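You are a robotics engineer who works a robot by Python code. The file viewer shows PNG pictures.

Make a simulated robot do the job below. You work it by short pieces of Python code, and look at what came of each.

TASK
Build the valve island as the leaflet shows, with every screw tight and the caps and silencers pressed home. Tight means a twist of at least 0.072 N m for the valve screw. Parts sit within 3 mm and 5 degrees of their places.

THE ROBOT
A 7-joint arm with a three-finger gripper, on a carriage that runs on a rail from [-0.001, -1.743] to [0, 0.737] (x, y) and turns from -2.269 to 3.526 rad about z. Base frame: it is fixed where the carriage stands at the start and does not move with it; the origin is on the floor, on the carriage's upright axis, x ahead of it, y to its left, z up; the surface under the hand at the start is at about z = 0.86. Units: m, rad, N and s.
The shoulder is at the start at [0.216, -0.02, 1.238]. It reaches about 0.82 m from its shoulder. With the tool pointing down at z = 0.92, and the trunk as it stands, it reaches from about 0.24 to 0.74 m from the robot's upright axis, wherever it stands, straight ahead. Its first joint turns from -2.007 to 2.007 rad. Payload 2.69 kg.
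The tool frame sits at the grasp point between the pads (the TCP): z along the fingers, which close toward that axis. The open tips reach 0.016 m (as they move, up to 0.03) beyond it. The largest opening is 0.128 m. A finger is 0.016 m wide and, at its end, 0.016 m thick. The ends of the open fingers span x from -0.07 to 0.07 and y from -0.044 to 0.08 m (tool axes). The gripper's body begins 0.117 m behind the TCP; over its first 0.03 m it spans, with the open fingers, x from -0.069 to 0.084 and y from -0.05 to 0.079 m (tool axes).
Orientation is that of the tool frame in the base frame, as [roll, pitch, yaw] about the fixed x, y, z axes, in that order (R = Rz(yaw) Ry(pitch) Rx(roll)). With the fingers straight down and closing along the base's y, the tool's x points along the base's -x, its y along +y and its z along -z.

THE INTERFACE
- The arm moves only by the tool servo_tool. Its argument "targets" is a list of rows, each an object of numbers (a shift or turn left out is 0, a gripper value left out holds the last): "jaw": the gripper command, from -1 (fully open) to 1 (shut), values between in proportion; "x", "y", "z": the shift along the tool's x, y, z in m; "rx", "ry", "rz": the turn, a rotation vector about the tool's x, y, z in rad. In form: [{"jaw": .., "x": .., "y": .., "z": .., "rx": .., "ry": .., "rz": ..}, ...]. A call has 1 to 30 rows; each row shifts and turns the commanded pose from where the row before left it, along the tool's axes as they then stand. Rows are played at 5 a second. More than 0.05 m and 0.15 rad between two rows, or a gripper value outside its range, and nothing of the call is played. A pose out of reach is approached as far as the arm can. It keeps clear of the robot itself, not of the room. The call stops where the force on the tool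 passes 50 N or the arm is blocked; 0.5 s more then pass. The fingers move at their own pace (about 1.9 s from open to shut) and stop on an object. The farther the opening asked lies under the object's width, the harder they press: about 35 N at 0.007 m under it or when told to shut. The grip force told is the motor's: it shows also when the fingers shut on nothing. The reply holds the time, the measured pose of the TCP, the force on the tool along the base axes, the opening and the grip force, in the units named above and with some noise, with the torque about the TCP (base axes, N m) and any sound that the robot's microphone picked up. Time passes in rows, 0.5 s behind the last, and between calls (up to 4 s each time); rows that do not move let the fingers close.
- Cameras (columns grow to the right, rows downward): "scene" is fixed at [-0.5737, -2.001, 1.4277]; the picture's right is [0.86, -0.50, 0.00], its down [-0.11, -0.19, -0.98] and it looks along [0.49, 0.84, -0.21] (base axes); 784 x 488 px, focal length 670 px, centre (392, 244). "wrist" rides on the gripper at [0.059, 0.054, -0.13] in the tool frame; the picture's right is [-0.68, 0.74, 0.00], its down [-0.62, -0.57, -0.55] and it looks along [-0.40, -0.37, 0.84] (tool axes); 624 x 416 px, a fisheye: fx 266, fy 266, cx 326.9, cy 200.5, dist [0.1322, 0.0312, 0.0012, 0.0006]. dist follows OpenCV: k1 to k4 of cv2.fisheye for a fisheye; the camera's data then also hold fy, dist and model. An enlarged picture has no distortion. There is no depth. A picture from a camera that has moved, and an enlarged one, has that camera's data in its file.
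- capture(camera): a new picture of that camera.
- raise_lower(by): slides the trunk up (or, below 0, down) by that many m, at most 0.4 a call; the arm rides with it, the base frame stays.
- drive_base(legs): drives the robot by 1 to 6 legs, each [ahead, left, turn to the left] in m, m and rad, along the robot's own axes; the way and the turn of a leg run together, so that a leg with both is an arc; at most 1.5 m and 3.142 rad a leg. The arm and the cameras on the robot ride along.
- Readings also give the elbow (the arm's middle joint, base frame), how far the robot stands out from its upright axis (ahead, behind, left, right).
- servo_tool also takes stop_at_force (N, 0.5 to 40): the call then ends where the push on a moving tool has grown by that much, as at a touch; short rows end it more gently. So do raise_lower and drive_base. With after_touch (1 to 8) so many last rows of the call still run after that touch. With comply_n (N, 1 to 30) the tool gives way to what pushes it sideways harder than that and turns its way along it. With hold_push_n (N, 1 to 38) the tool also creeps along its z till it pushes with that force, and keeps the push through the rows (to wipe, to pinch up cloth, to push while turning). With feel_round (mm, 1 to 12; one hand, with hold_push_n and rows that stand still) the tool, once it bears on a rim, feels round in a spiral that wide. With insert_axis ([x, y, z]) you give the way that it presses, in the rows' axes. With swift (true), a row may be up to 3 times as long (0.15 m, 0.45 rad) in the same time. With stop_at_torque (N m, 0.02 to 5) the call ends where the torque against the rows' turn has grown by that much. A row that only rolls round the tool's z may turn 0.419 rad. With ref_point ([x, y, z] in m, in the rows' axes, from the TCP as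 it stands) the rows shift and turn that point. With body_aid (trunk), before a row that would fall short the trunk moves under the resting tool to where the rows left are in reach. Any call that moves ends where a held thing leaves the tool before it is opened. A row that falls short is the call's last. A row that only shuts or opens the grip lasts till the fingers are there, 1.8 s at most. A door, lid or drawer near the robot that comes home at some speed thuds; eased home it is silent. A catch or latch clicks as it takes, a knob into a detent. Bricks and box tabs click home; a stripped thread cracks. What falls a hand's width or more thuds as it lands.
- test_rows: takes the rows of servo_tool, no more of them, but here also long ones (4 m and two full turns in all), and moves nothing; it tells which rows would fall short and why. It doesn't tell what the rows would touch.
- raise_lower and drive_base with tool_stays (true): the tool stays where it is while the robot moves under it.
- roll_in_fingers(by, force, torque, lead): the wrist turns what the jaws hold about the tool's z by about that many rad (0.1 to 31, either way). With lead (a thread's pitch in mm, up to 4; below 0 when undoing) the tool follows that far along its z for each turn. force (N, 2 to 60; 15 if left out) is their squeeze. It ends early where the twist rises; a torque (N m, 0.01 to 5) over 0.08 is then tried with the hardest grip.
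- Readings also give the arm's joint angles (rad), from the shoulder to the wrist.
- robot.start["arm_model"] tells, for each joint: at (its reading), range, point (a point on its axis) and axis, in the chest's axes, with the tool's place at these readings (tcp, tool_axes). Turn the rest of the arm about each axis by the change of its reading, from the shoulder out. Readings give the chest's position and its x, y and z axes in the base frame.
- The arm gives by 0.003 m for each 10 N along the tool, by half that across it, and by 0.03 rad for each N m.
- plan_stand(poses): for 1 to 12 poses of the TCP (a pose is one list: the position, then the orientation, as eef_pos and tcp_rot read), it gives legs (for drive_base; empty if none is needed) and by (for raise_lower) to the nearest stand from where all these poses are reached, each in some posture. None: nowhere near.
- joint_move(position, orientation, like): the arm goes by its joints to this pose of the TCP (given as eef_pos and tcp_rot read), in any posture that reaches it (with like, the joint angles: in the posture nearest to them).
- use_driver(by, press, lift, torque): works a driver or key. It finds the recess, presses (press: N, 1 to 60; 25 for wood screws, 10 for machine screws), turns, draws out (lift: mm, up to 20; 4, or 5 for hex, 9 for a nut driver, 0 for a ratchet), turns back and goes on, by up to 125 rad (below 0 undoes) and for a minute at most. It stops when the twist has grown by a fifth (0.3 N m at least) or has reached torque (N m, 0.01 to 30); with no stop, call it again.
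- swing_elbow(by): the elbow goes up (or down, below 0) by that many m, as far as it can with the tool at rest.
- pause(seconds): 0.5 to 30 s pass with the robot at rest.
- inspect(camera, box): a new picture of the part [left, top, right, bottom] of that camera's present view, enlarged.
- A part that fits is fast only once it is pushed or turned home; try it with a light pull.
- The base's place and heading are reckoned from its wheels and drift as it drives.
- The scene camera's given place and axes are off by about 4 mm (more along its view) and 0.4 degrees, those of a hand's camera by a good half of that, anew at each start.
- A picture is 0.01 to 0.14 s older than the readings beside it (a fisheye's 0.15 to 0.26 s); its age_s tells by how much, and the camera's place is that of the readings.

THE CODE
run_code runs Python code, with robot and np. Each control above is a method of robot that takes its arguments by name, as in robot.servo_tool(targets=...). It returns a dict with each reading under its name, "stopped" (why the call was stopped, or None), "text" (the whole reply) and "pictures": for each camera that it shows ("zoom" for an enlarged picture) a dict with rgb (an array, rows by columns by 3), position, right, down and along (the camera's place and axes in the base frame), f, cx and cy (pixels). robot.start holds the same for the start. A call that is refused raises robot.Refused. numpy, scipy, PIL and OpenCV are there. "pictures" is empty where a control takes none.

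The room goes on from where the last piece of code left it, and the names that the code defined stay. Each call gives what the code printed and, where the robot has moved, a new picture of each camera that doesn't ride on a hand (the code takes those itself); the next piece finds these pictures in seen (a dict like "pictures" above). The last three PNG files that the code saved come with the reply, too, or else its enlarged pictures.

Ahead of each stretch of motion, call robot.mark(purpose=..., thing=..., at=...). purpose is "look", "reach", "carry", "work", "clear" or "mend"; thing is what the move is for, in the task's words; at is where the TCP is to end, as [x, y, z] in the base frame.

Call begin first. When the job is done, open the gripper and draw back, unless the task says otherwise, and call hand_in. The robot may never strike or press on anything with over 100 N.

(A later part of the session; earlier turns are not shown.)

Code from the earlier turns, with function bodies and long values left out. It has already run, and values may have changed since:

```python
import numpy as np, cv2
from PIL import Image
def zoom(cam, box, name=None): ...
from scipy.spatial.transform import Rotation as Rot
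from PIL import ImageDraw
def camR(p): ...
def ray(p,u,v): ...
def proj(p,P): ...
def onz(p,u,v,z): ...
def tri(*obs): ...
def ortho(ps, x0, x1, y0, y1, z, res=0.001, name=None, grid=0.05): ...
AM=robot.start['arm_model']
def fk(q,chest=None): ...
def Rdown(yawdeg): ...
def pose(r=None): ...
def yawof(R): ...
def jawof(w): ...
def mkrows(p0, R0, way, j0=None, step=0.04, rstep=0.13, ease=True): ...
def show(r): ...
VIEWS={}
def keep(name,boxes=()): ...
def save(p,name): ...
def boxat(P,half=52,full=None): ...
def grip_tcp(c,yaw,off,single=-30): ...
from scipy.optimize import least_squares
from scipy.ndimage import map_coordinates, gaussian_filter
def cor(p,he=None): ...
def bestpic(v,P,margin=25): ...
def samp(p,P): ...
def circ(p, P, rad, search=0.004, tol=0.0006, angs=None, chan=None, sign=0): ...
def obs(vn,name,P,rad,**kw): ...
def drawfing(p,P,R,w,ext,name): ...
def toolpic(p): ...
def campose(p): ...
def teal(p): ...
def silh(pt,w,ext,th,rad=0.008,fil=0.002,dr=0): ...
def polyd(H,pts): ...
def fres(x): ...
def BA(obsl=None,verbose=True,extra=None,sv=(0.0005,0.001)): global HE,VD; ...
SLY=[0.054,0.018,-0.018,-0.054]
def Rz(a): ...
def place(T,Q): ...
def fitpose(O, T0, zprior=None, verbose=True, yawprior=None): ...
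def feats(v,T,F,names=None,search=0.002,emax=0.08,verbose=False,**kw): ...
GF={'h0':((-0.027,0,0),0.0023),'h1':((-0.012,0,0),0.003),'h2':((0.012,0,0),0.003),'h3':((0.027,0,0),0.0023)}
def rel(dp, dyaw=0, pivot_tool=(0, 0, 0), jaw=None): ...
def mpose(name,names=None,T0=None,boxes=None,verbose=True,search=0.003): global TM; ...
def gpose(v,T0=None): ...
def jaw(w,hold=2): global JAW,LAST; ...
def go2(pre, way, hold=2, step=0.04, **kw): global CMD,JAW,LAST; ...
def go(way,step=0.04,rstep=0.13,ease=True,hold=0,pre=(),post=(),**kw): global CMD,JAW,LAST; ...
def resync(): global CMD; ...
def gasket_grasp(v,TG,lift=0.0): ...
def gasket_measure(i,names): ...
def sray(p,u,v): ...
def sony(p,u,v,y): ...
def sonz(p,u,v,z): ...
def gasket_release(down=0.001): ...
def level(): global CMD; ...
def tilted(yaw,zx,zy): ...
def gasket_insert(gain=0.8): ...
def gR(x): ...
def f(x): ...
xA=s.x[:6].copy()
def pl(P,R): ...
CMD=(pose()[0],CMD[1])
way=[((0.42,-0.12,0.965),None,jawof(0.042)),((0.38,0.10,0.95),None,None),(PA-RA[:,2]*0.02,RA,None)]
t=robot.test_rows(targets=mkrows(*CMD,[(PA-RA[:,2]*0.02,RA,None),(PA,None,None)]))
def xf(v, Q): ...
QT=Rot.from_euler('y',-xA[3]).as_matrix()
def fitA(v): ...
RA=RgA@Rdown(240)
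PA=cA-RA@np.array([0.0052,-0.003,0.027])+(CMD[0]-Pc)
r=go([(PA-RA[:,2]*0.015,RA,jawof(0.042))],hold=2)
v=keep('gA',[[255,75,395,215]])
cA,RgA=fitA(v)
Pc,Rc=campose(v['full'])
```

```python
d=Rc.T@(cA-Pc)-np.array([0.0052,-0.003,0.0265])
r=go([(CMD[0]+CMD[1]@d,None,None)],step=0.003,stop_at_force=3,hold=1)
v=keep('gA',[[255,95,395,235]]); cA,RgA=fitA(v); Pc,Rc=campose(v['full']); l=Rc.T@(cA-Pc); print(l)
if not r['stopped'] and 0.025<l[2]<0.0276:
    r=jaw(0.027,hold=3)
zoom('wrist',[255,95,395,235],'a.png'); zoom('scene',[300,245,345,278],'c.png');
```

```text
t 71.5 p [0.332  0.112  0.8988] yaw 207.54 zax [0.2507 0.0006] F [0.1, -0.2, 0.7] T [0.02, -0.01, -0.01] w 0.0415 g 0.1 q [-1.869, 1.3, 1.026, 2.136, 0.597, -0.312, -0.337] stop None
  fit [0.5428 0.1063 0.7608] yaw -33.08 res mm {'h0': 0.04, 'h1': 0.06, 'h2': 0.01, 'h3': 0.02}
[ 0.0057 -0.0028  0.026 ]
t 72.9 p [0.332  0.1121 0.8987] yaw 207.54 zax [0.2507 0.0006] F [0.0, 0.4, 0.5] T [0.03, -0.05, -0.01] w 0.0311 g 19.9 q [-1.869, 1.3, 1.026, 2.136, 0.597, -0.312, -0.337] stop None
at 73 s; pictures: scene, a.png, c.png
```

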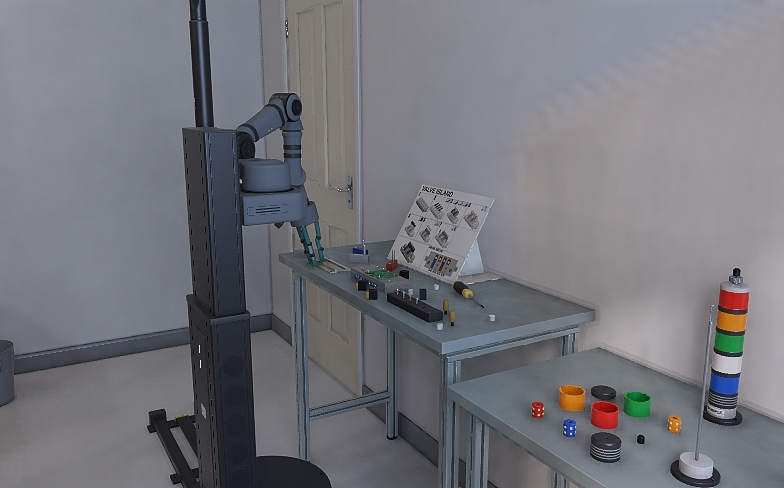

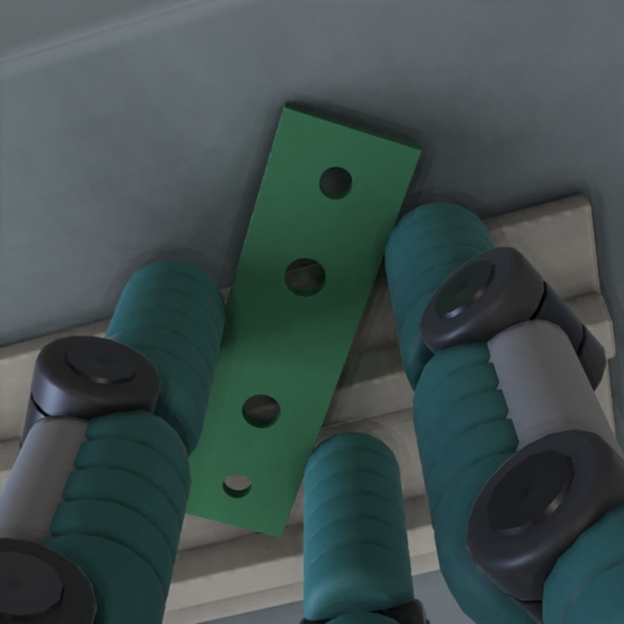

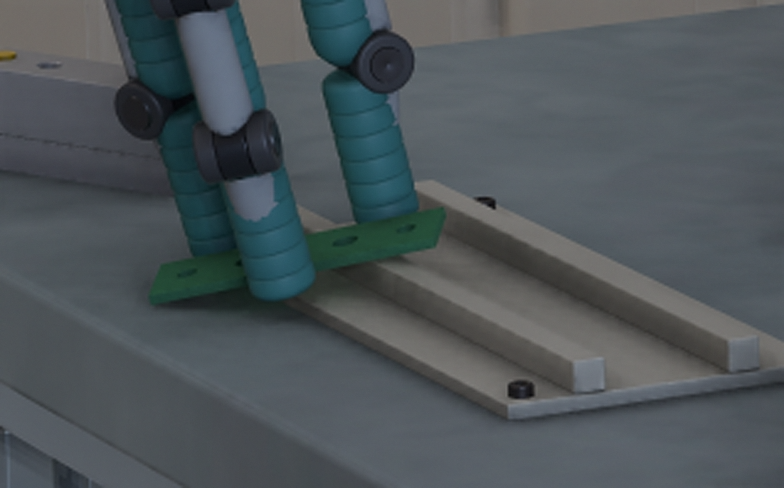

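```python
def safe(way,**kw):
    t=robot.test_rows(targets=mkrows(*CMD,way,step=0.05,rstep=0.15,ease=False))
    if not t['text'].startswith('every'): print('NOT MOVED:',t['text']); raise SystemExit
    return go(way,**kw)
xy2=np.array([0.4142,-0.1445]); p0=CMD[0]
robot.mark(purpose='carry',thing='gasket',at=[*xy2,0.921])
r=safe([(p0+[0.003,0,0.025],None,None),((0.40,0.04,0.965),Rdown(222),None),((xy2[0],xy2[1]+0.03,0.965),Rdown(240),None),((*xy2,0.95),None,None),((*xy2,0.9305),None,None)],hold=2)
v,TG,loc,need=gasket_measure(0,['silL','silR']); save(v['full'],'b.png'); print(CMD[0])
```

```text
t 75.8 p [0.3991 0.0195 0.964 ] yaw 223.92 zax [0.0075 0.0023] F [0.5, -0.7, 0.0] T [0.0, -0.02, 0.0] w 0.0311 g 19.2 q [-0.593, 0.035, 0.681, 2.457, 0.572, -0.007, -0.778] stop None
  fit [ 0.4155 -0.2054  0.8914] yaw -0.00 res mm {'silL': 0.0}
  fit [0.3986 0.0126 0.9398] yaw -15.74 res mm {'h0': 0.04, 'h2': 0.04, 'h3': 0.01}
  in tool [ 0.0057 -0.0027  0.0248]
need [ 0.0169 -0.164  -0.0484] 15.73597137589464
[ 0.4142 -0.1445  0.9305]
at 76 s; pictures: scene, a.png, b.png
```

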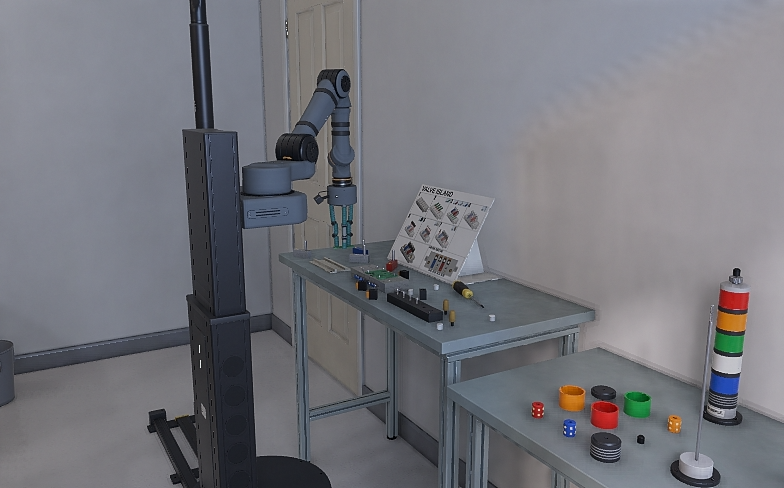

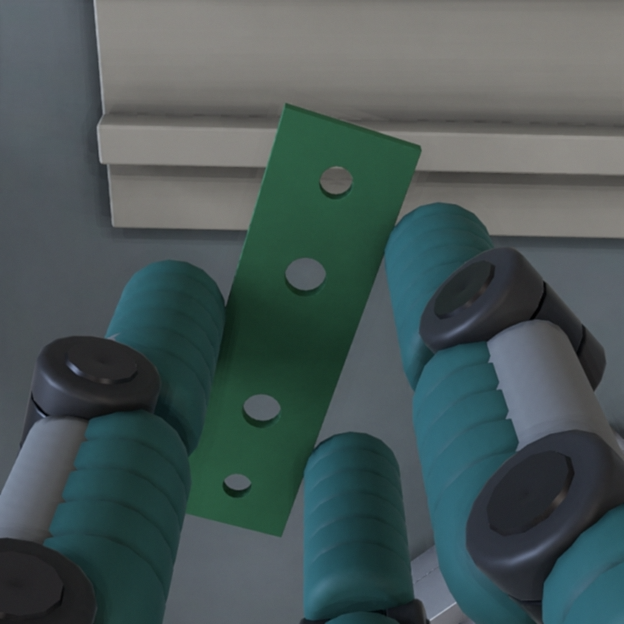

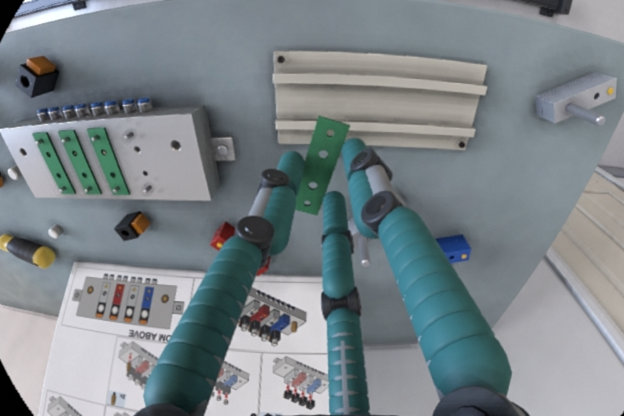

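```python
print(r['text']); print(r.keys())
```

```text
clock: 75.8
eef_pos: [0.3991, 0.0195, 0.964]
tcp_rot: [-3.138, 0.007, -2.375]
wrist_force: [0.5, -0.7, 0.0]
torque: [0.0, -0.02, 0.0]
gripper_width: 0.0311
grasp_force: 19.2
joint angles: [-0.593, 0.035, 0.681, 2.457, 0.572, -0.007, -0.778]
elbow: [0.3712, 0.0001, 1.4773]
out of reach, approached as far as the arm can: row 5 (row 5: the arm can't take that pose from this posture; short by 0.007 m and 0.017 rad)
joints allow a turn about the tool's z of: [6.109, -5.76]
trunk travel left (down, up): [-0.893, 0.097]
robot x, y, heading: [-0.0017, -0.1978, -0.005]
stands out: [0.47, 0.218, 1.144, 1.756]
chest position: [0.0013, -0.1974, 1.2762]
chest axes: [[1.0, 0.0, -0.0003], [0.0, 1.0, 0.0002], [0.0003, -0.0002, 1.0]]
stops so far: 1
dict_keys(['stopped', 'text', 'clock', 'eef_pos', 'tcp_rot', 'wrist_force', 'torque', 'gripper_width', 'grasp_force', 'joint angles', 'elbow', 'out of reach, approached as far as the arm can', "joints allow a turn about the tool's z of", 'trunk travel left (down, up)', 'robot x, y, heading', 'stands out', 'chest position', 'chest axes', 'stops so far', 'pictures'])
at 76 s; pictures: none, as the robot has not moved
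```

```python
resync()
RNG=np.array(AM['range'])
def ik(P,R,q0,chest,q1=None):
    def f(x):
        q=x if q1 is None else np.r_[q1,x]
        p,Rr,_=fk(q,chest); return np.r_[(p-P)*5,Rot.from_matrix(Rr.T@R).as_rotvec()]
    s=least_squares(f,np.array(q0 if q1 is None else q0[1:],float)); return (s.x if q1 is None else np.r_[q1,s.x]),s.cost
q0=[0,0,0.8,2.1,0,0.3,-1]
for cz in (1.30,1.25,1.18,1.12):
    for P,q1 in [((0.414,-0.2,0.95),0),((0.414,-0.2,0.95),-0.9),((0.414,-0.2,0.95),-1.3),((0.414,0.0,0.95),0.4),((0.33,-0.25,0.9),-1.3),((0.5,-0.2,0.95),0),((0.414,-0.2,1.0),-0.9)]:
        q,c=ik(np.array(P),Rdown(240),[0,-q1*1.5,0.8,2.1,0,0.3,-1],(0,-0.198,cz),q1); print(cz,P,q,'%.0e'%c)
way=[((xy2[0],xy2[1]+0.03,0.965),Rdown(240),None),((*xy2,0.95),None,None),((*xy2,0.9305),None,None)]
print(robot.test_rows(targets=mkrows(*CMD,way))['text'])
```

```text
1.3 (0.414, -0.2, 0.95) [ 0.      0.0101  0.8556  2.6183  0.0972 -0.3846 -0.9604] 2e-24
1.3 (0.414, -0.2, 0.95) [-0.9     1.3537  0.8574  2.2412 -0.0136  0.0494 -1.512 ] 1e-20
1.3 (0.414, -0.2, 0.95) [-1.3     1.7568  0.9251  1.9414 -0.0802  0.3179 -1.5838] 5e-27
1.3 (0.414, 0.0, 0.95) [ 0.4    -1.2912  0.9056  2.0141 -0.0646  0.2563 -0.2202] 4e-20
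1.3 (0.33, -0.25, 0.9) [-1.3     2.0283  1.0498  2.0756 -0.0079  0.0186 -1.7769] 2e-26
1.3 (0.5, -0.2, 0.95) [ 0.      0.007   0.8559  2.2514 -0.0114  0.0395 -1.0626] 7e-20
1.3 (0.414, -0.2, 1.0) [-0.9     1.3537  0.6748  2.2773 -0.0552  0.2188 -1.5555] 3e-18
1.25 (0.414, -0.2, 0.95) [ 0.      0.0101  0.6078  2.6657  0.0386 -0.1525 -1.0196] 1e-18
1.25 (0.414, -0.2, 0.95) [-0.9     1.3537  0.6748  2.2773 -0.0552  0.2188 -1.5555] 3e-18
1.25 (0.414, -0.2, 0.95) [-1.3     1.7568  0.771   1.9746 -0.1162  0.4582 -1.62  ] 2e-24
1.25 (0.414, 0.0, 0.95) [ 0.4    -1.2912  0.7458  2.0477 -0.1019  0.4026 -0.2576] 5e-25
1.25 (0.33, -0.25, 0.9) [-1.3     2.0283  0.8745  2.1478 -0.0349  0.1376 -1.8095] 3e-17
1.25 (0.5, -0.2, 0.95) [ 0.      0.007   0.672   2.2876 -0.053   0.2101 -1.1067] 9e-30
1.25 (0.414, -0.2, 1.0) [-0.9     1.3537  0.5013  2.2733 -0.1075  0.4245 -1.6081] 1e-22
1.18 (0.414, -0.2, 0.95) [ 0.      0.0101  0.2614  2.6433 -0.069   0.2737 -1.1259] 8e-19
1.18 (0.414, -0.2, 0.95) [-0.9     1.3537  0.4368  2.2604 -0.131   0.5145 -1.6316] 6e-20
1.18 (0.414, -0.2, 0.95) [-1.3     1.7568  0.5767  1.9591 -0.1816  0.7033 -1.6854] 8e-19
1.18 (0.414, 0.0, 0.95) [ 0.4    -1.2912  0.5428  2.032  -0.1691  0.6575 -0.325 ] 1e-23
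1.18 (0.33, -0.25, 0.9) [-1.3     2.0283  0.6358  2.1857 -0.0935  0.37   -1.8687] 6e-29
1.18 (0.5, -0.2, 0.95) [ 0.      0.007   0.4321  2.2706 -0.1293  0.5081 -1.1833] 1e-19
1.18 (0.414, -0.2, 1.0) [-0.9     1.3537  0.2933  2.2009 -0.1951  0.752  -1.6958] 8e-31
1.12 (0.414, -0.2, 0.95) [ 0.      0.0101  0.0194  2.5467 -0.1719  0.6677 -1.229 ] 1e-22
1.12 (0.414, -0.2, 0.95) [-0.9     1.3537  0.2682  2.1845 -0.2088  0.801  -1.7095] 1e-30
1.12 (0.414, -0.2, 0.95) [-1.3     1.7568  0.4406  1.8884 -0.2512  0.9477 -1.755 ] 4e-30
1.12 (0.414, 0.0, 0.95) [ 0.4    -1.2912  0.4     1.9607 -0.2401  0.91   -0.396 ] 9e-25
1.12 (0.33, -0.25, 0.9) [-1.3     2.0283  0.4517  2.1578 -0.1581  0.6168 -1.9334] 7e-19
1.12 (0.5, -0.2, 0.95) [ 0.      0.007   0.262   2.1945 -0.2075  0.7965 -1.2616] 4e-30
1.12 (0.414, -0.2, 1.0) [-0.9     1.3537  0.1622  2.0812 -0.2822  1.0503 -1.7829] 3e-28
every row is in reach
at 76 s; pictures: scene
```

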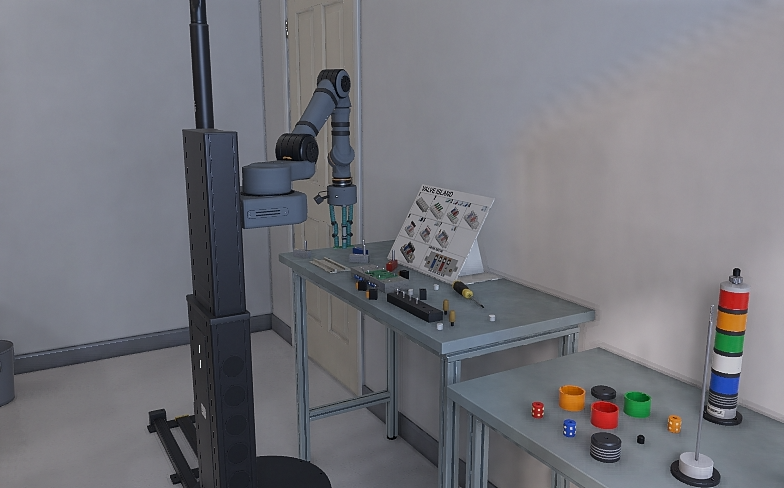

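```python
def fell(r): return any(k.startswith('out of reach') for k in r)
_go=go
def go(way,**kw):
    global CMD
    r=_go(way,**kw)
    if fell(r): CMD=pose(r); print('FELL SHORT',[ (k,r[k]) for k in r if k.startswith('out of reach')])
    elif r['stopped'] and 'now the measured' in r['stopped']: CMD=pose(r)
    return r
robot.mark(purpose='mend',thing='gasket',at=list(pose()[0]))
r=robot.raise_lower(by=-0.08,tool_stays=True); LAST=r; show(r); print(r['text']); resync()
way=[((xy2[0],xy2[1]+0.03,0.965),Rdown(240),None),((*xy2,0.95),None,None),((*xy2,0.9305),None,None)]
print(robot.test_rows(targets=mkrows(*CMD,way))['text'])
```

```text
t 76.5 p [0.3987 0.0198 0.9641] yaw 223.92 zax [0.0082 0.0015] F [0.9, -0.4, 0.8] T [-0.02, 0.01, -0.01] w 0.0311 g 19.5 q [-0.593, 0.037, 0.681, 2.457, 0.572, -0.007, -0.778] stop None
clock: 76.5
eef_pos: [0.3987, 0.0198, 0.9641]
tcp_rot: [-3.137, 0.007, -2.375]
wrist_force: [0.9, -0.4, 0.8]
torque: [-0.02, 0.01, -0.01]
gripper_width: 0.0311
grasp_force: 19.5
joint angles: [-0.593, 0.037, 0.681, 2.457, 0.572, -0.007, -0.778]
elbow: [0.3672, 0.0008, 1.4769]
out of reach, approached as far as the arm can: row 1
trunk travel left (down, up): [-0.892, 0.098]
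robot x, y, heading: [-0.0017, -0.1979, -0.005]
stands out: [0.469, 0.219, 1.144, 1.756]
chest position: [0.001, -0.1972, 1.2762]
chest axes: [[1.0, 0.0, 0.0], [0.0, 1.0, 0.0], [0.0, 0.0, 1.0]]
stops so far: 1
every row is in reach
at 77 s; pictures: scene
```

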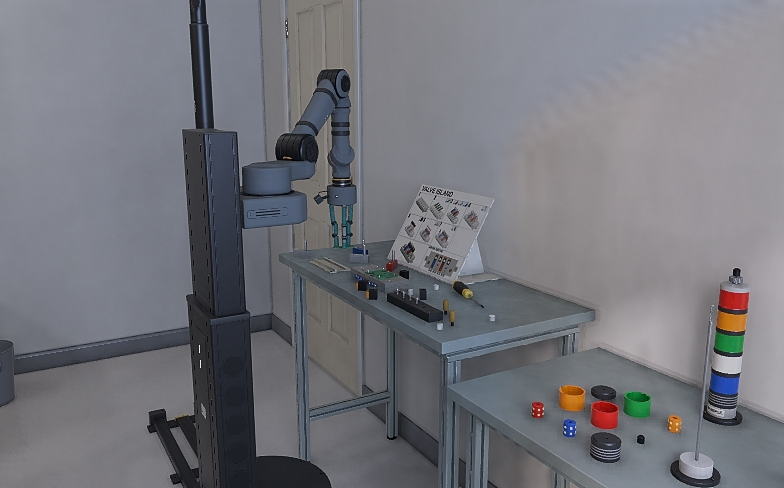

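```python
robot.mark(purpose='carry',thing='gasket',at=[*xy2,0.921])
r=go([((xy2[0],xy2[1]+0.03,0.965),Rdown(240),None),((*xy2,0.95),None,None),((*xy2,0.934),None,None)],hold=2,step=0.03)
print(r['text'])
v,TG,loc,need=gasket_measure(0,['silL','silR']); save(v['full'],'b.png'); print(CMD[0])
```

```text
t 79.5 p [ 0.415  -0.1425  0.9334] yaw 239.91 zax [ 0.0009 -0.0017] F [0.2, -0.7, 0.7] T [0.01, 0.0, 0.0] w 0.0311 g 19.1 q [-0.864, 1.115, 0.784, 2.368, 0.065, -0.014, -1.356] stop None
clock: 79.5
eef_pos: [0.415, -0.1425, 0.9334]
tcp_rot: [-3.14, -0.001, -2.096]
wrist_force: [0.2, -0.7, 0.7]
mean force: [0.03, -0.2, -0.41]
torque: [0.01, 0.0, 0.0]
gripper_width: 0.0311
grasp_force: 19.1
joint angles: [-0.864, 1.115, 0.784, 2.368, 0.065, -0.014, -1.356]
elbow: [0.3818, -0.133, 1.4475]
joints allow a turn about the tool's z of: [6.283, -4.538]
trunk travel left (down, up): [-0.893, 0.097]
robot x, y, heading: [-0.0017, -0.1979, -0.005]
stands out: [0.483, 0.218, 1.144, 1.756]
chest position: [0.0006, -0.1961, 1.2687]
chest axes: [[1.0, 0.0, 0.0], [0.0, 1.0, -0.0001], [0.0, 0.0001, 1.0]]
stops so far: 1
  fit [ 0.414  -0.2045  0.8904] yaw -0.00 res mm {'silR': 0.0}
  fit [ 0.4145 -0.1498  0.9083] yaw 0.17 res mm {'h0': 0.02, 'h1': 0.01, 'h2': 0.02, 'h3': 0.04}
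  in tool [ 0.0052 -0.0032  0.026 ]
need [-0.0005 -0.0007 -0.0179] -0.16782665866253155
[ 0.4142 -0.1445  0.934 ]
at 80 s; pictures: scene, a.png, b.png
```

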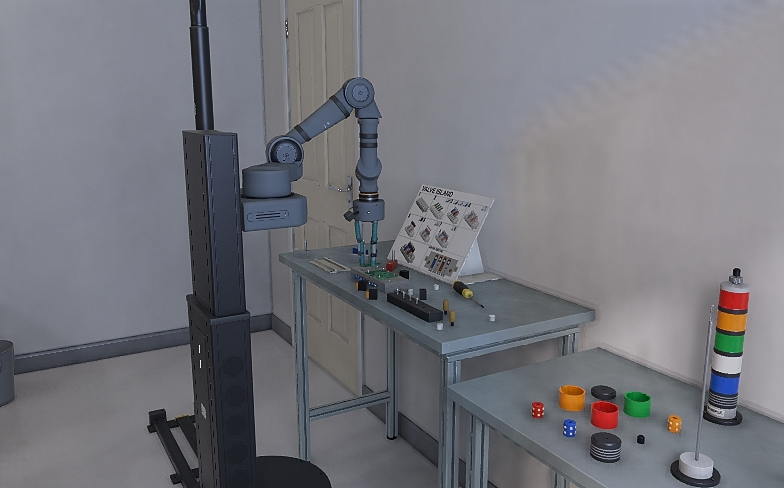

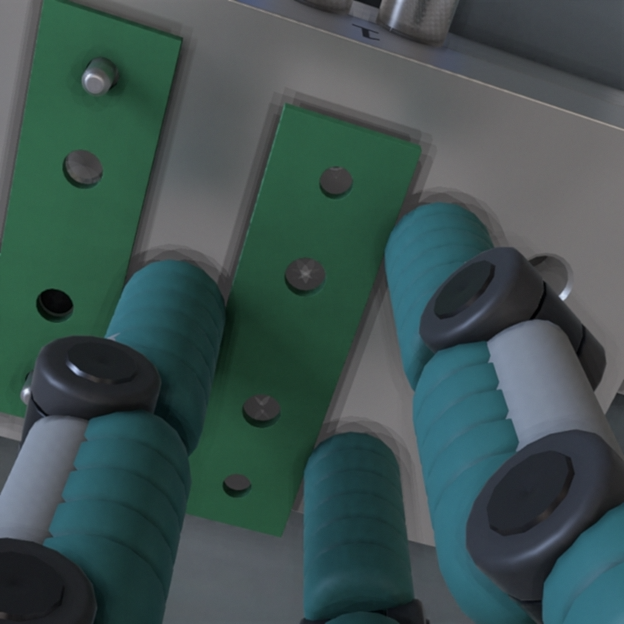

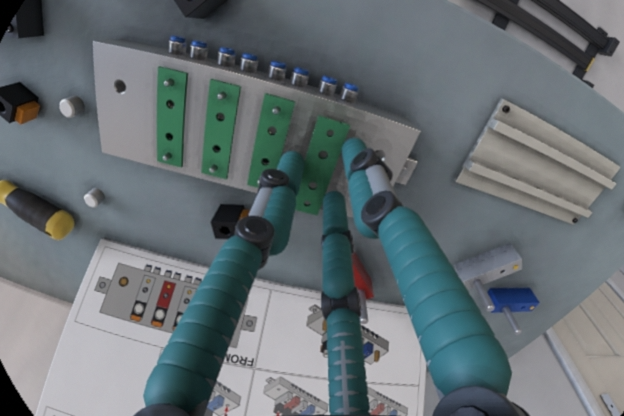

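```python
def segs_pts(segs,ds=0.003):
    P=[];D=[];L=[]
    for k,(a,b) in enumerate(segs):
        a=np.array(a,float);b=np.array(b,float);n=max(int(np.linalg.norm(b-a)/ds),3)
        for t in np.linspace(0.06,0.94,n): P.append(a+(b-a)*t);D.append((b-a)/np.linalg.norm(b-a));L.append(k)
    return np.array(P),np.array(D),np.array(L)
def circ_pts(c,r,a0=0,a1=360,n=24):
    a=np.radians(np.linspace(a0,a1,n,endpoint=False)); return np.array(c)+r*np.stack([np.cos(a),np.sin(a),0*a],1),np.stack([-np.sin(a),np.cos(a),0*a],1)
def prep(p):
    if '_s' not in p:
        p['_s']=cv2.GaussianBlur(p['rgb'].astype(np.float32),(0,0),0.8)
    return p['_s']
def fingermask(v,p):
    if '_m' not in p:
        im=prep(p); m=((im[...,1]-im[...,0])/(im[...,1]+8)>0.3)&(im[...,2]>0.8*im[...,1])&(im[...,2]<1.3*im[...,1])
        p['_m']=cv2.dilate(cv2.morphologyEx(m.astype(np.uint8),cv2.MORPH_OPEN,np.ones((3,3))),np.ones((9,9)))
    return p['_m']
def edgeobs(v,Pw,Dw,rng,gmin=3,chan=None):
    out=[]
    for p in v['z']: prep(p); fingermask(v,p)
    cs=[cor(p) for p in v['z']]; UV=[proj(c,Pw) for c in cs]; UV2=[proj(c,Pw+Dw*1e-4) for c in cs]
    for i in range(len(Pw)):
        best=None
        for k,c in enumerate(cs):
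            h,w=c['rgb'].shape[:2];u=UV[k][i]
            if 12<u[0]<w-12 and 12<u[1]<h-12 and (best is None or c['f']>cs[best]['f']): best=k
        if best is None: continue
        c=cs[best];u=UV[best][i];t=UV2[best][i]-u;t/=np.linalg.norm(t);n=np.array([-t[1],t[0]]);dist=np.linalg.norm(Pw[i]-c['position']);sc=c['f']/((Pw[i]-c['position'])@c['along'])
        s=np.arange(-rng*sc-2,rng*sc+2.01,0.25); G=u+s[:,None,None]*n+np.array([-2,0,2])[None,:,None]*t
        if c['_m'][int(u[1]),int(u[0])]: continue
        I=np.stack([map_coordinates(c['_s'][...,ch],[G[...,1],G[...,0]],order=1,mode='nearest').mean(1) for ch in range(3)],-1)
        d=I[8:]-I[:-8]; g=np.linalg.norm(d,axis=1) if chan is None else np.abs(d@np.array(chan)); s=s[4:-4]
        j=np.argmax(g*(1-0.3*(s/s[-1])**2))
        if g[j]<gmin or j in (0,len(g)-1): continue
        out.append((i,c,u+s[j]*n,n,sc))
    return out
def edgefit(v,T,P,D,L,rngs=(0.002,0.001,0.0005),O=(),prior=None,verbose=True,gmin=3,chan=None,draw=None):
    T=np.array(T,float);T00=T.copy()
    for rng in rngs:
        E=edgeobs(v,place(T,P),D@Rz(T[3]).T,rng,gmin,chan)
        idx=np.array([e[0] for e in E]);CP=np.array([e[1]['position'] for e in E]);CR=np.array([np.stack([e[1]['right'],e[1]['down'],e[1]['along']],1) for e in E])
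        F=np.array([e[1]['f'] for e in E]);C=np.array([[e[1]['cx'],e[1]['cy']] for e in E]);U=np.array([e[2] for e in E]);N=np.array([e[3] for e in E]);S=np.array([e[4] for e in E])
        def f(T):
            Q=np.einsum('ni,nij->nj',place(T,P[idx])-CP,CR);uv=Q[:,:2]/Q[:,2:]*F[:,None]+C
            res=list(((uv-U)*N).sum(1)/S/(rng/5))
            for n,p,uv,Ql in O:
                X=place(T,Ql); res+=list((proj(p,X)-uv)/p['f']*np.linalg.norm(X-p['position'])/0.00005)
            if prior is not None: res+=list((T-T00)/np.array(prior))
            return np.array(res)
        s=least_squares(f,T,loss='cauchy',x_scale=0.001);T=s.x
    e=s.fun[:len(idx)]*rng/5*1e3
    if verbose: print('  efit',T[:3],'yaw %.2f'%np.degrees(T[3]),{int(k):(int((L[idx]==k).sum()),round(float(np.median(e[L[idx]==k])),2)) for k in sorted(set(L[idx]))},'inl %.2f'%np.mean(np.abs(e)<0.15))
    if draw:
        p=v['z'][draw[0]];im=Image.fromarray(p['rgb']);d=ImageDraw.Draw(im)
        for u in proj(cor(p),place(T,P)): d.ellipse([u[0]-1,u[1]-1,u[0]+1,u[1]+1],fill=(255,0,0))
        im.save(draw[1])
    return T
a,b=0.042,0.115
ME=segs_pts([((-a,-b,0),(-a,b,0)),((a,-b,0),(a,b,0)),((-a,b,0),(a,b,0)),((-a,-b,0),(a,-b,0))])
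for vn,T in [('p4',[0.4145,-0.2061,0.8887,0]),('p4b',[0.4147,-0.2039,0.8907,0.002]),('pg2',[0.4141,-0.2055,0.8894,0])]:
    print(T); edgefit(VIEWS[vn],T,*ME)
v=keep('pg0',[[255,95,395,235],[205,55,320,190],[370,100,490,220],[80,25,220,175]])
T=edgefit(v,[0.414,-0.2045,0.8904,0],*ME,draw=(3,'a.png'))
```

```text
[0.4145, -0.2061, 0.8887, 0]
  efit [ 0.4146 -0.2062  0.8884] yaw -0.05 {0: (76, -0.01), 1: (24, 0.18), 2: (28, 0.03), 3: (28, -0.01)} inl 0.85
[0.4147, -0.2039, 0.8907, 0.002]
  efit [ 0.4147 -0.204   0.8904] yaw 0.12 {0: (76, -0.01), 1: (15, 0.03), 2: (28, 0.01), 3: (28, -0.01)} inl 1.00
[0.4141, -0.2055, 0.8894, 0]
  efit [ 0.4142 -0.2056  0.8891] yaw -0.01 {0: (76, -0.0), 1: (17, 0.04), 2: (28, 0.0), 3: (27, 0.0)} inl 0.97
  efit [ 0.4139 -0.2042  0.8905] yaw -0.03 {0: (76, -0.03), 1: (42, 0.08), 2: (24, 0.06), 3: (28, -0.03)} inl 0.93
at 80 s; pictures: a.png
```

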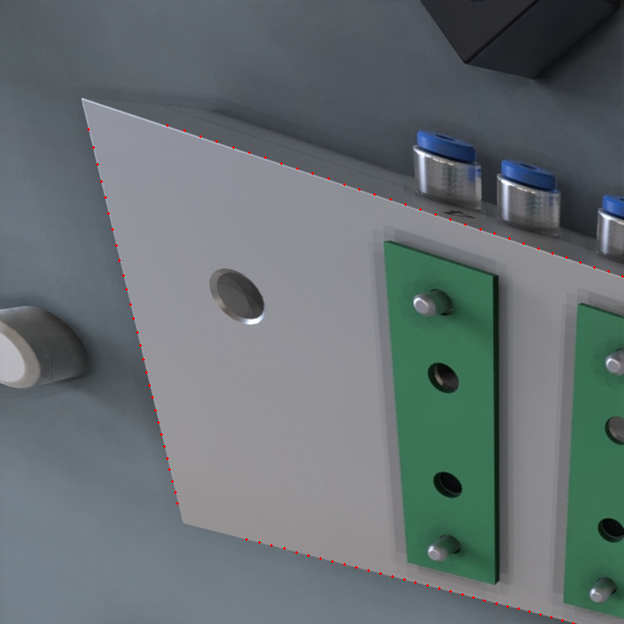

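```python
TM=T; TG,loc=gpose(v); need=place(TM,(0,SLY[0],0))-TG[:3]; print(need)
t1=rel((need[0]*0.7,need[1]*0.7,-0.003),0,loc); t2=(t1[0]+[0,0,need[2]+0.003+0.0055],None,None)
r=go([t1,t2],step=0.0014,ease=False,stop_at_force=3,hold=1)
zoom('wrist',[255,95,395,235],'a.png'); zoom('scene',[355,255,395,285],'b.png');
```

```text
fit [ 0.4145 -0.1498  0.9082] yaw 0.16 res mm {'h0': 0.01, 'h1': 0.03, 'h2': 0.03, 'h3': 0.04}
  in tool [ 0.0052 -0.0032  0.0261]
[-0.0006 -0.0004 -0.0177]
t 81.3 p [ 0.4142 -0.1439  0.9271] yaw 239.91 zax [ 0.0009 -0.0017] F [-0.4, 0.7, -0.8] T [-0.02, -0.02, -0.01] w 0.0311 g 19.4 q [-0.857, 1.108, 0.77, 2.377, 0.037, -0.009, -1.33] stop stopped in row 7: the force on the tool changed by as much as was asked; the commanded pose now lies on the row's line, as far along as the tool got
at 81 s; pictures: scene, a.png, b.png
```

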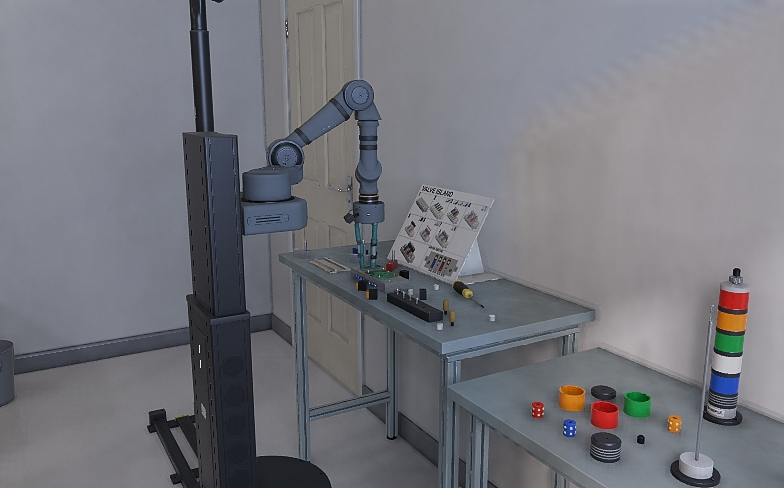

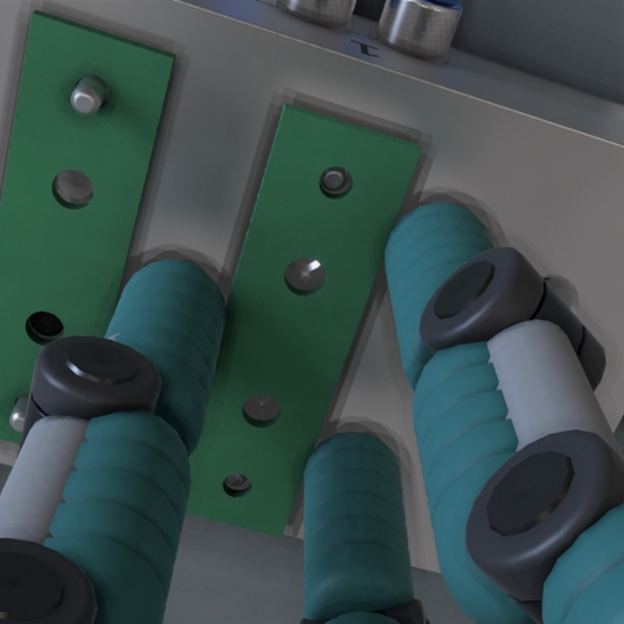

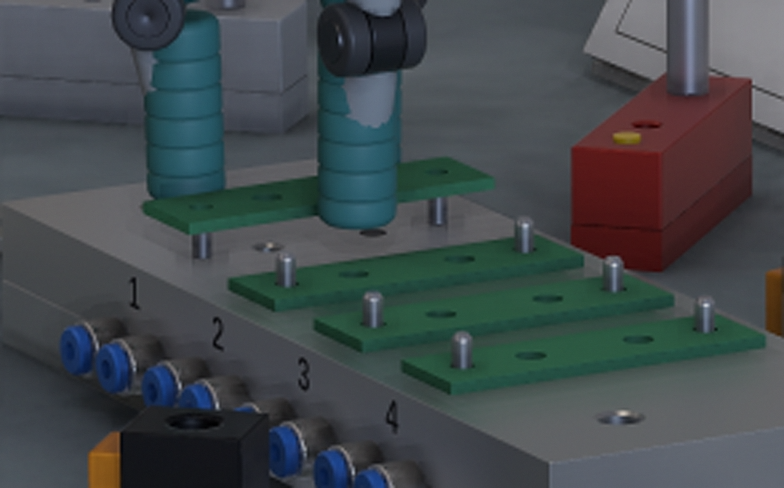

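```python
MB=[[255,95,395,235],[205,55,320,190],[370,100,490,220],[70,25,220,185]]
v=keep('pg0',MB); TM=edgefit(v,TM,*ME,rngs=(0.003,0.001,0.0005)); TG,loc=gpose(v); need=place(TM,(0,SLY[0],0))-TG[:3]; print(need,np.degrees(TM[3]-TG[3]),CMD[0],r['chest position'])
```

```text
efit [ 0.4145 -0.2053  0.8909] yaw 0.00 {0: (76, -0.02), 1: (43, 0.07), 2: (24, 0.04), 3: (28, -0.02)} inl 0.90
  fit [ 0.4142 -0.1506  0.9015] yaw 0.16 res mm {'h0': 0.0, 'h1': 0.04, 'h2': 0.01, 'h3': 0.03}
  in tool [ 0.0051 -0.0033  0.0263]
[ 0.0002 -0.0007 -0.0106] -0.16232192175206203 [ 0.4138 -0.1448  0.9271] [-0.0008, -0.1964, 1.2581]
at 81 s; pictures: 295_zoom.png, 296_zoom.png, 297_zoom.png
```

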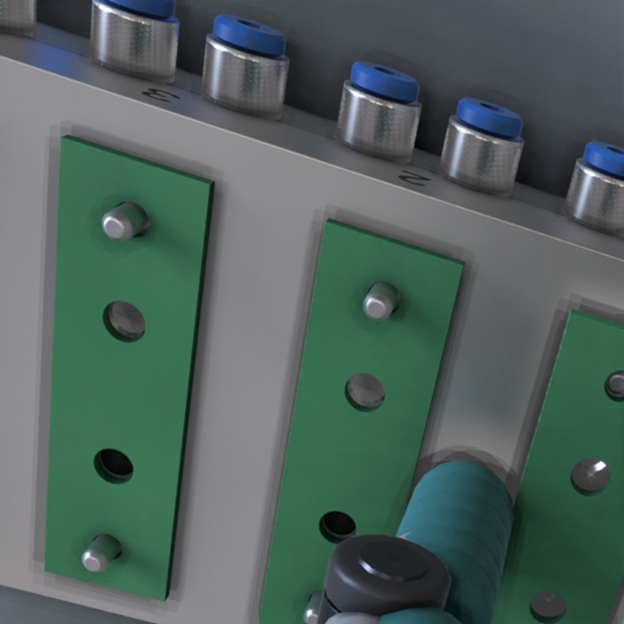

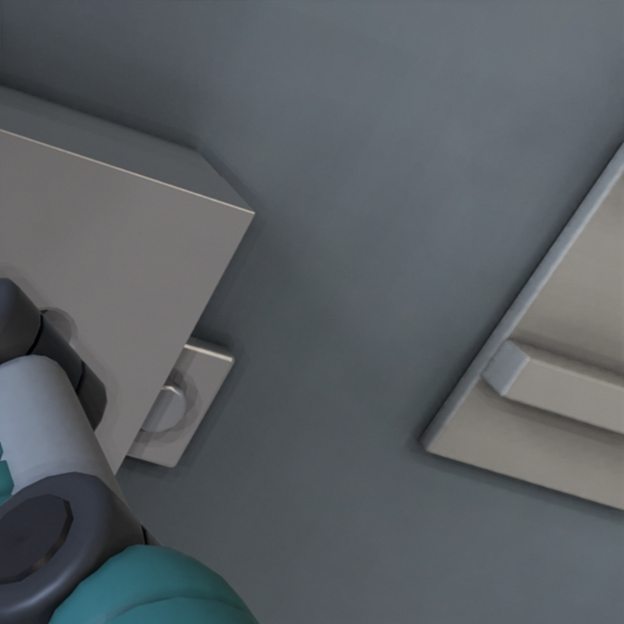

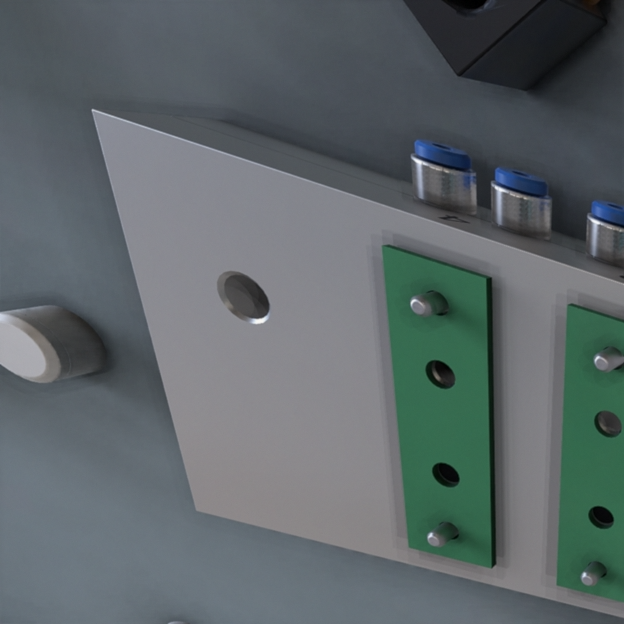

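```python
t1=rel((need[0],need[1],0),(TM[3]-TG[3])*0.7,loc); t2=(t1[0]+[0,0,-0.005],None,None)
r=go([t1,t2],step=0.0008,ease=False,stop_at_force=4,hold=1)
zoom('wrist',[255,95,395,235],'a.png'); zoom('scene',[355,255,395,285],'b.png');
```

```text
t 83.3 p [ 0.4146 -0.1422  0.9216] yaw 239.91 zax [ 0.0009 -0.0017] F [0.4, 0.1, -0.6] T [-0.01, 0.02, 0.02] w 0.0311 g 19.2 q [-0.855, 1.107, 0.768, 2.377, 0.019, -0.007, -1.314] stop None
at 83 s; pictures: scene, a.png, b.png
```

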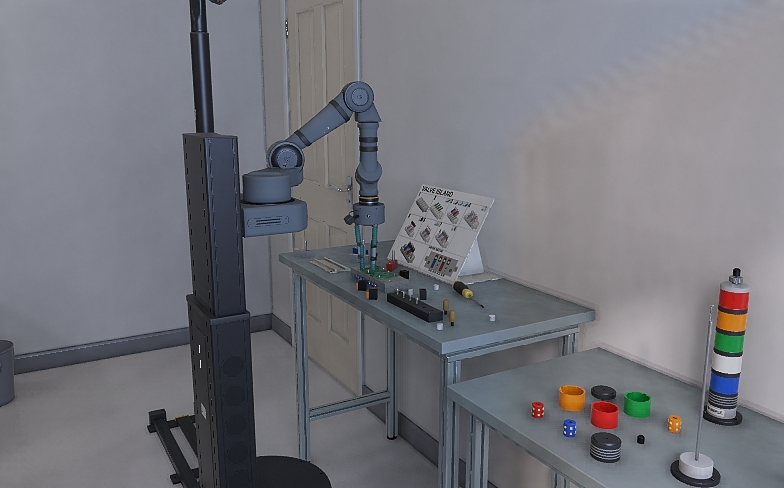

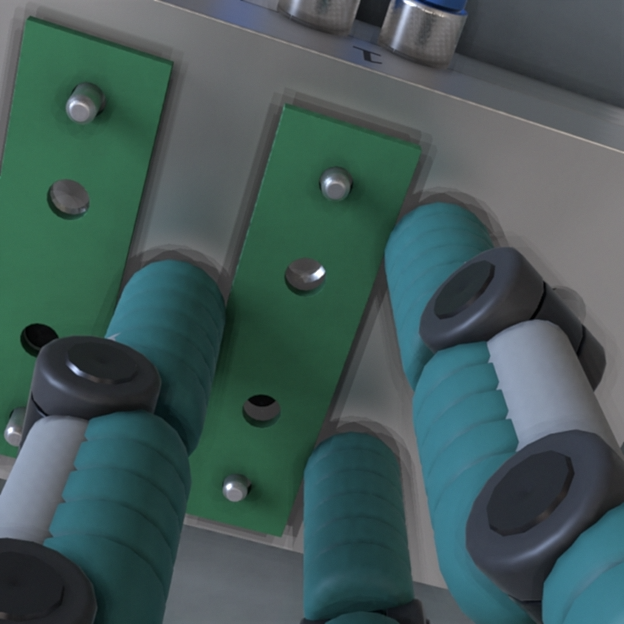

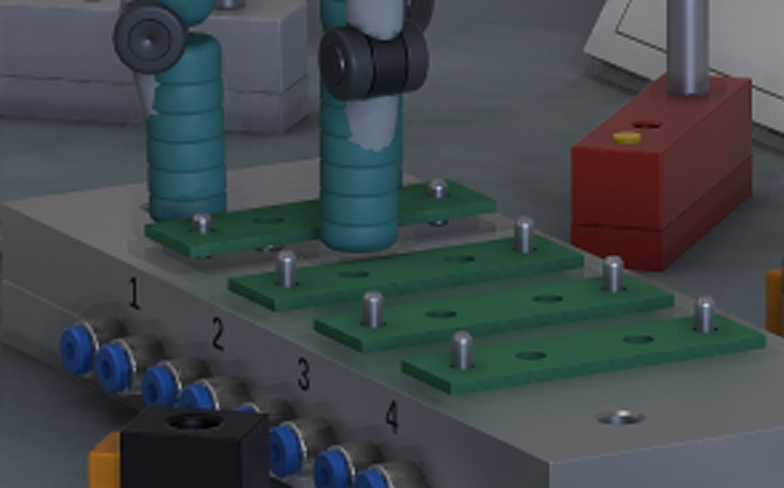

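```python
def vo(vn,x0,x1,y0,y1,z,res=0.0002,name=None,grid=0.01):
    v=VIEWS[vn]; return ortho([cor(p) for p in [v['full']]+sorted(v['z'],key=lambda p:p['f'])],x0,x1,y0,y1,z,res,name,grid)
vo('gB2',0.44,0.60,0.0,0.22,0.886,0.00025,'a.png',0.02)
vo('gA0',0.28,0.60,-0.13,0.32,0.886,0.0004,'b.png',0.02)
zoom('scene',[290,232,340,264],'c.png');
```

```text
at 83 s; pictures: a.png, b.png, c.png
```

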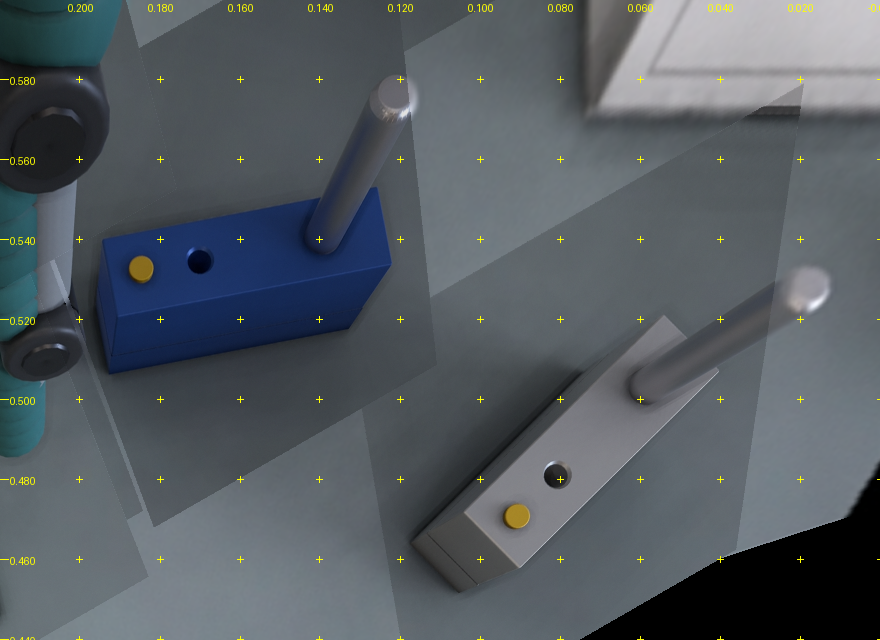

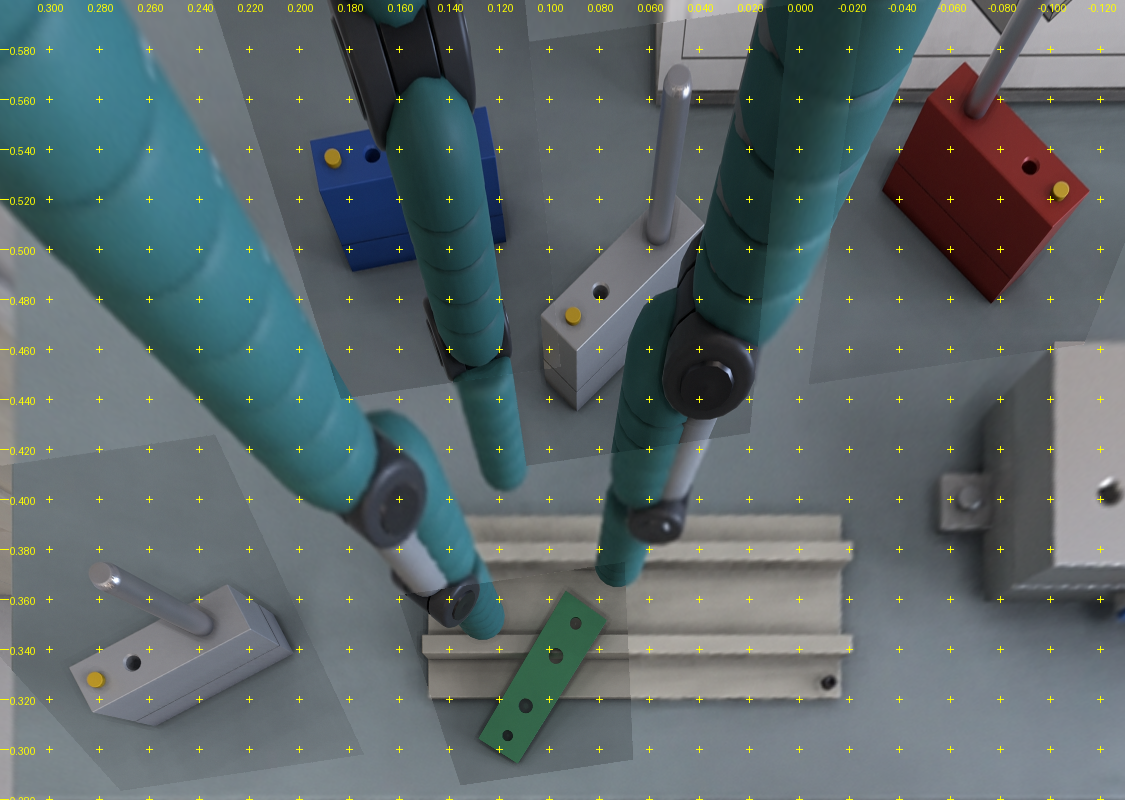

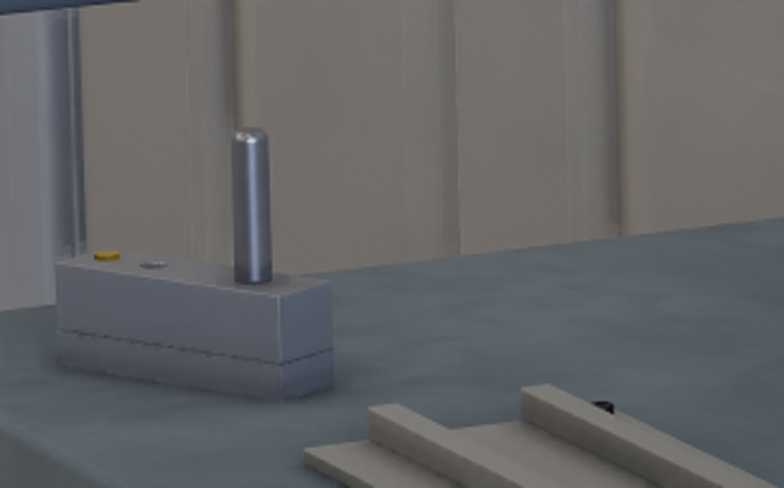

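```python
r=gasket_release(0.0008)
robot.mark(purpose='reach',thing='grey valve',at=[0.5035,0.058,0.92])
r=robot.raise_lower(by=-0.07,tool_stays=True); LAST=r; show(r); print(r['text']); CMD=(pose()[0],CMD[1])
v=keep('gdone',MB); save(v['full'],'a.png'); zoom('scene',[355,255,405,290],'b.png');
```

```text
t 85.0 p [ 0.413  -0.1441  0.9573] yaw 240.25 zax [0.0055 0.0003] F [0.2, -0.2, 0.0] T [-0.03, -0.01, -0.01] w 0.0361 g 0.1 q [-0.915, 1.183, 0.634, 2.365, -0.035, 0.162, -1.361] stop None
t 86.4 p [ 0.4143 -0.1432  0.9573] yaw 240.25 zax [ 0.005  -0.0005] F [-0.3, 0.4, -0.8] T [-0.04, 0.04, -0.02] w 0.0361 g 0.1 q [-0.887, 1.147, 0.382, 2.356, -0.117, 0.463, -1.426] stop None
clock: 86.4
eef_pos: [0.4143, -0.1432, 0.9573]
tcp_rot: [-3.137, 0.002, -2.09]
wrist_force: [-0.3, 0.4, -0.8]
torque: [-0.04, 0.04, -0.02]
gripper_width: 0.0361
grasp_force: 0.1
joint angles: [-0.887, 1.147, 0.382, 2.356, -0.117, 0.463, -1.426]
elbow: [0.293, -0.1093, 1.4408]
trunk travel left (down, up): [-0.8, 0.19]
robot x, y, heading: [-0.0017, -0.1979, -0.005]
stands out: [0.482, 0.218, 1.144, 1.756]
chest position: [-0.0003, -0.1977, 1.1846]
chest axes: [[1.0, 0.0, 0.0002], [0.0, 1.0, -0.0003], [-0.0002, 0.0003, 1.0]]
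stops so far: 1
at 86 s; pictures: scene, a.png, b.png
```

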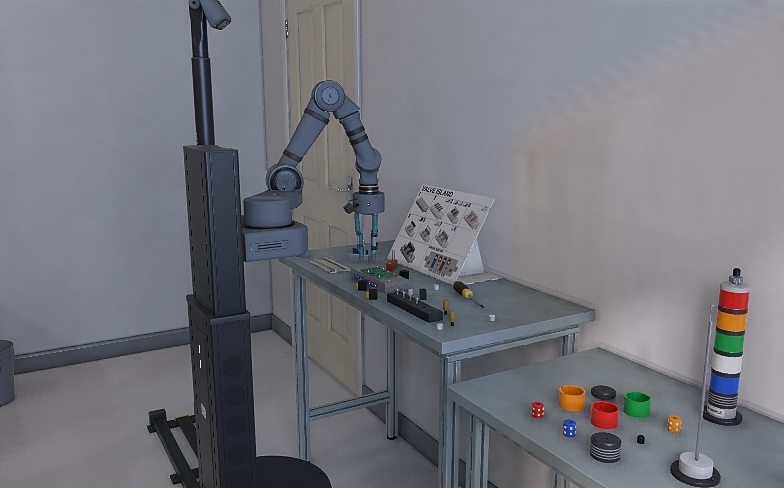

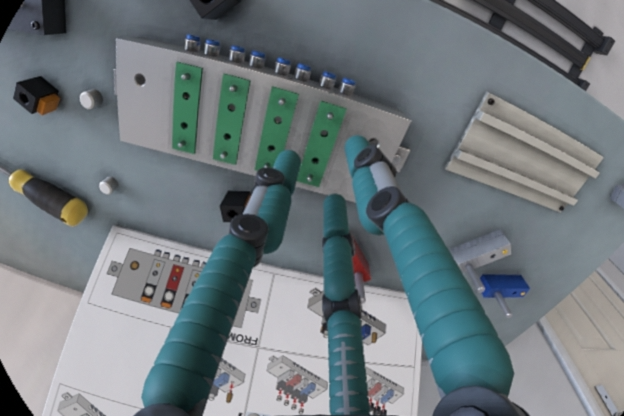

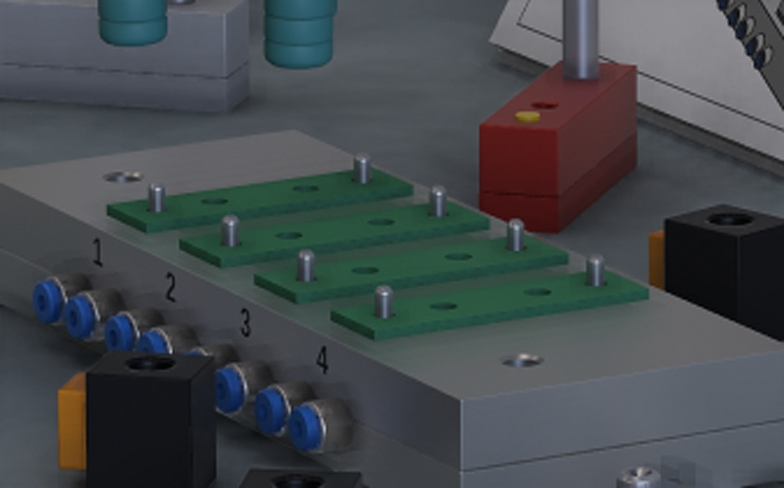

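```python
CMD=(CMD[0],tilted(240.15,0.003,-0.0005))
robot.mark(purpose='reach',thing='grey valve',at=[0.5035,0.058,0.92])
r=safe([((0.45,-0.06,0.98),Rdown(210),None),((0.5035,0.058,0.975),Rdown(164.5),jawof(0.036)),((0.5035,0.058,0.958),None,None)],hold=2)
VB=[[265,70,385,200]]
v=keep('vG1',VB); save(v['z'][0],'a.png'); save(v['full'],'b.png')
vo('vG1',0.44,0.54,0.02,0.12,0.886,0.00015,'c.png');print(campose(v['full'])[0])
```

```text
t 89.8 p [0.5037 0.0578 0.9572] yaw 164.44 zax [-0.006   0.0044] F [0.2, 0.6, -0.3] T [0.01, -0.01, -0.05] w 0.0361 g 0.1 q [-1.161, 0.881, 0.702, 1.677, -0.229, 0.894, 0.312] stop None
[0.5042 0.0575 0.9572]
at 90 s; pictures: scene, a.png, b.png, c.png
```

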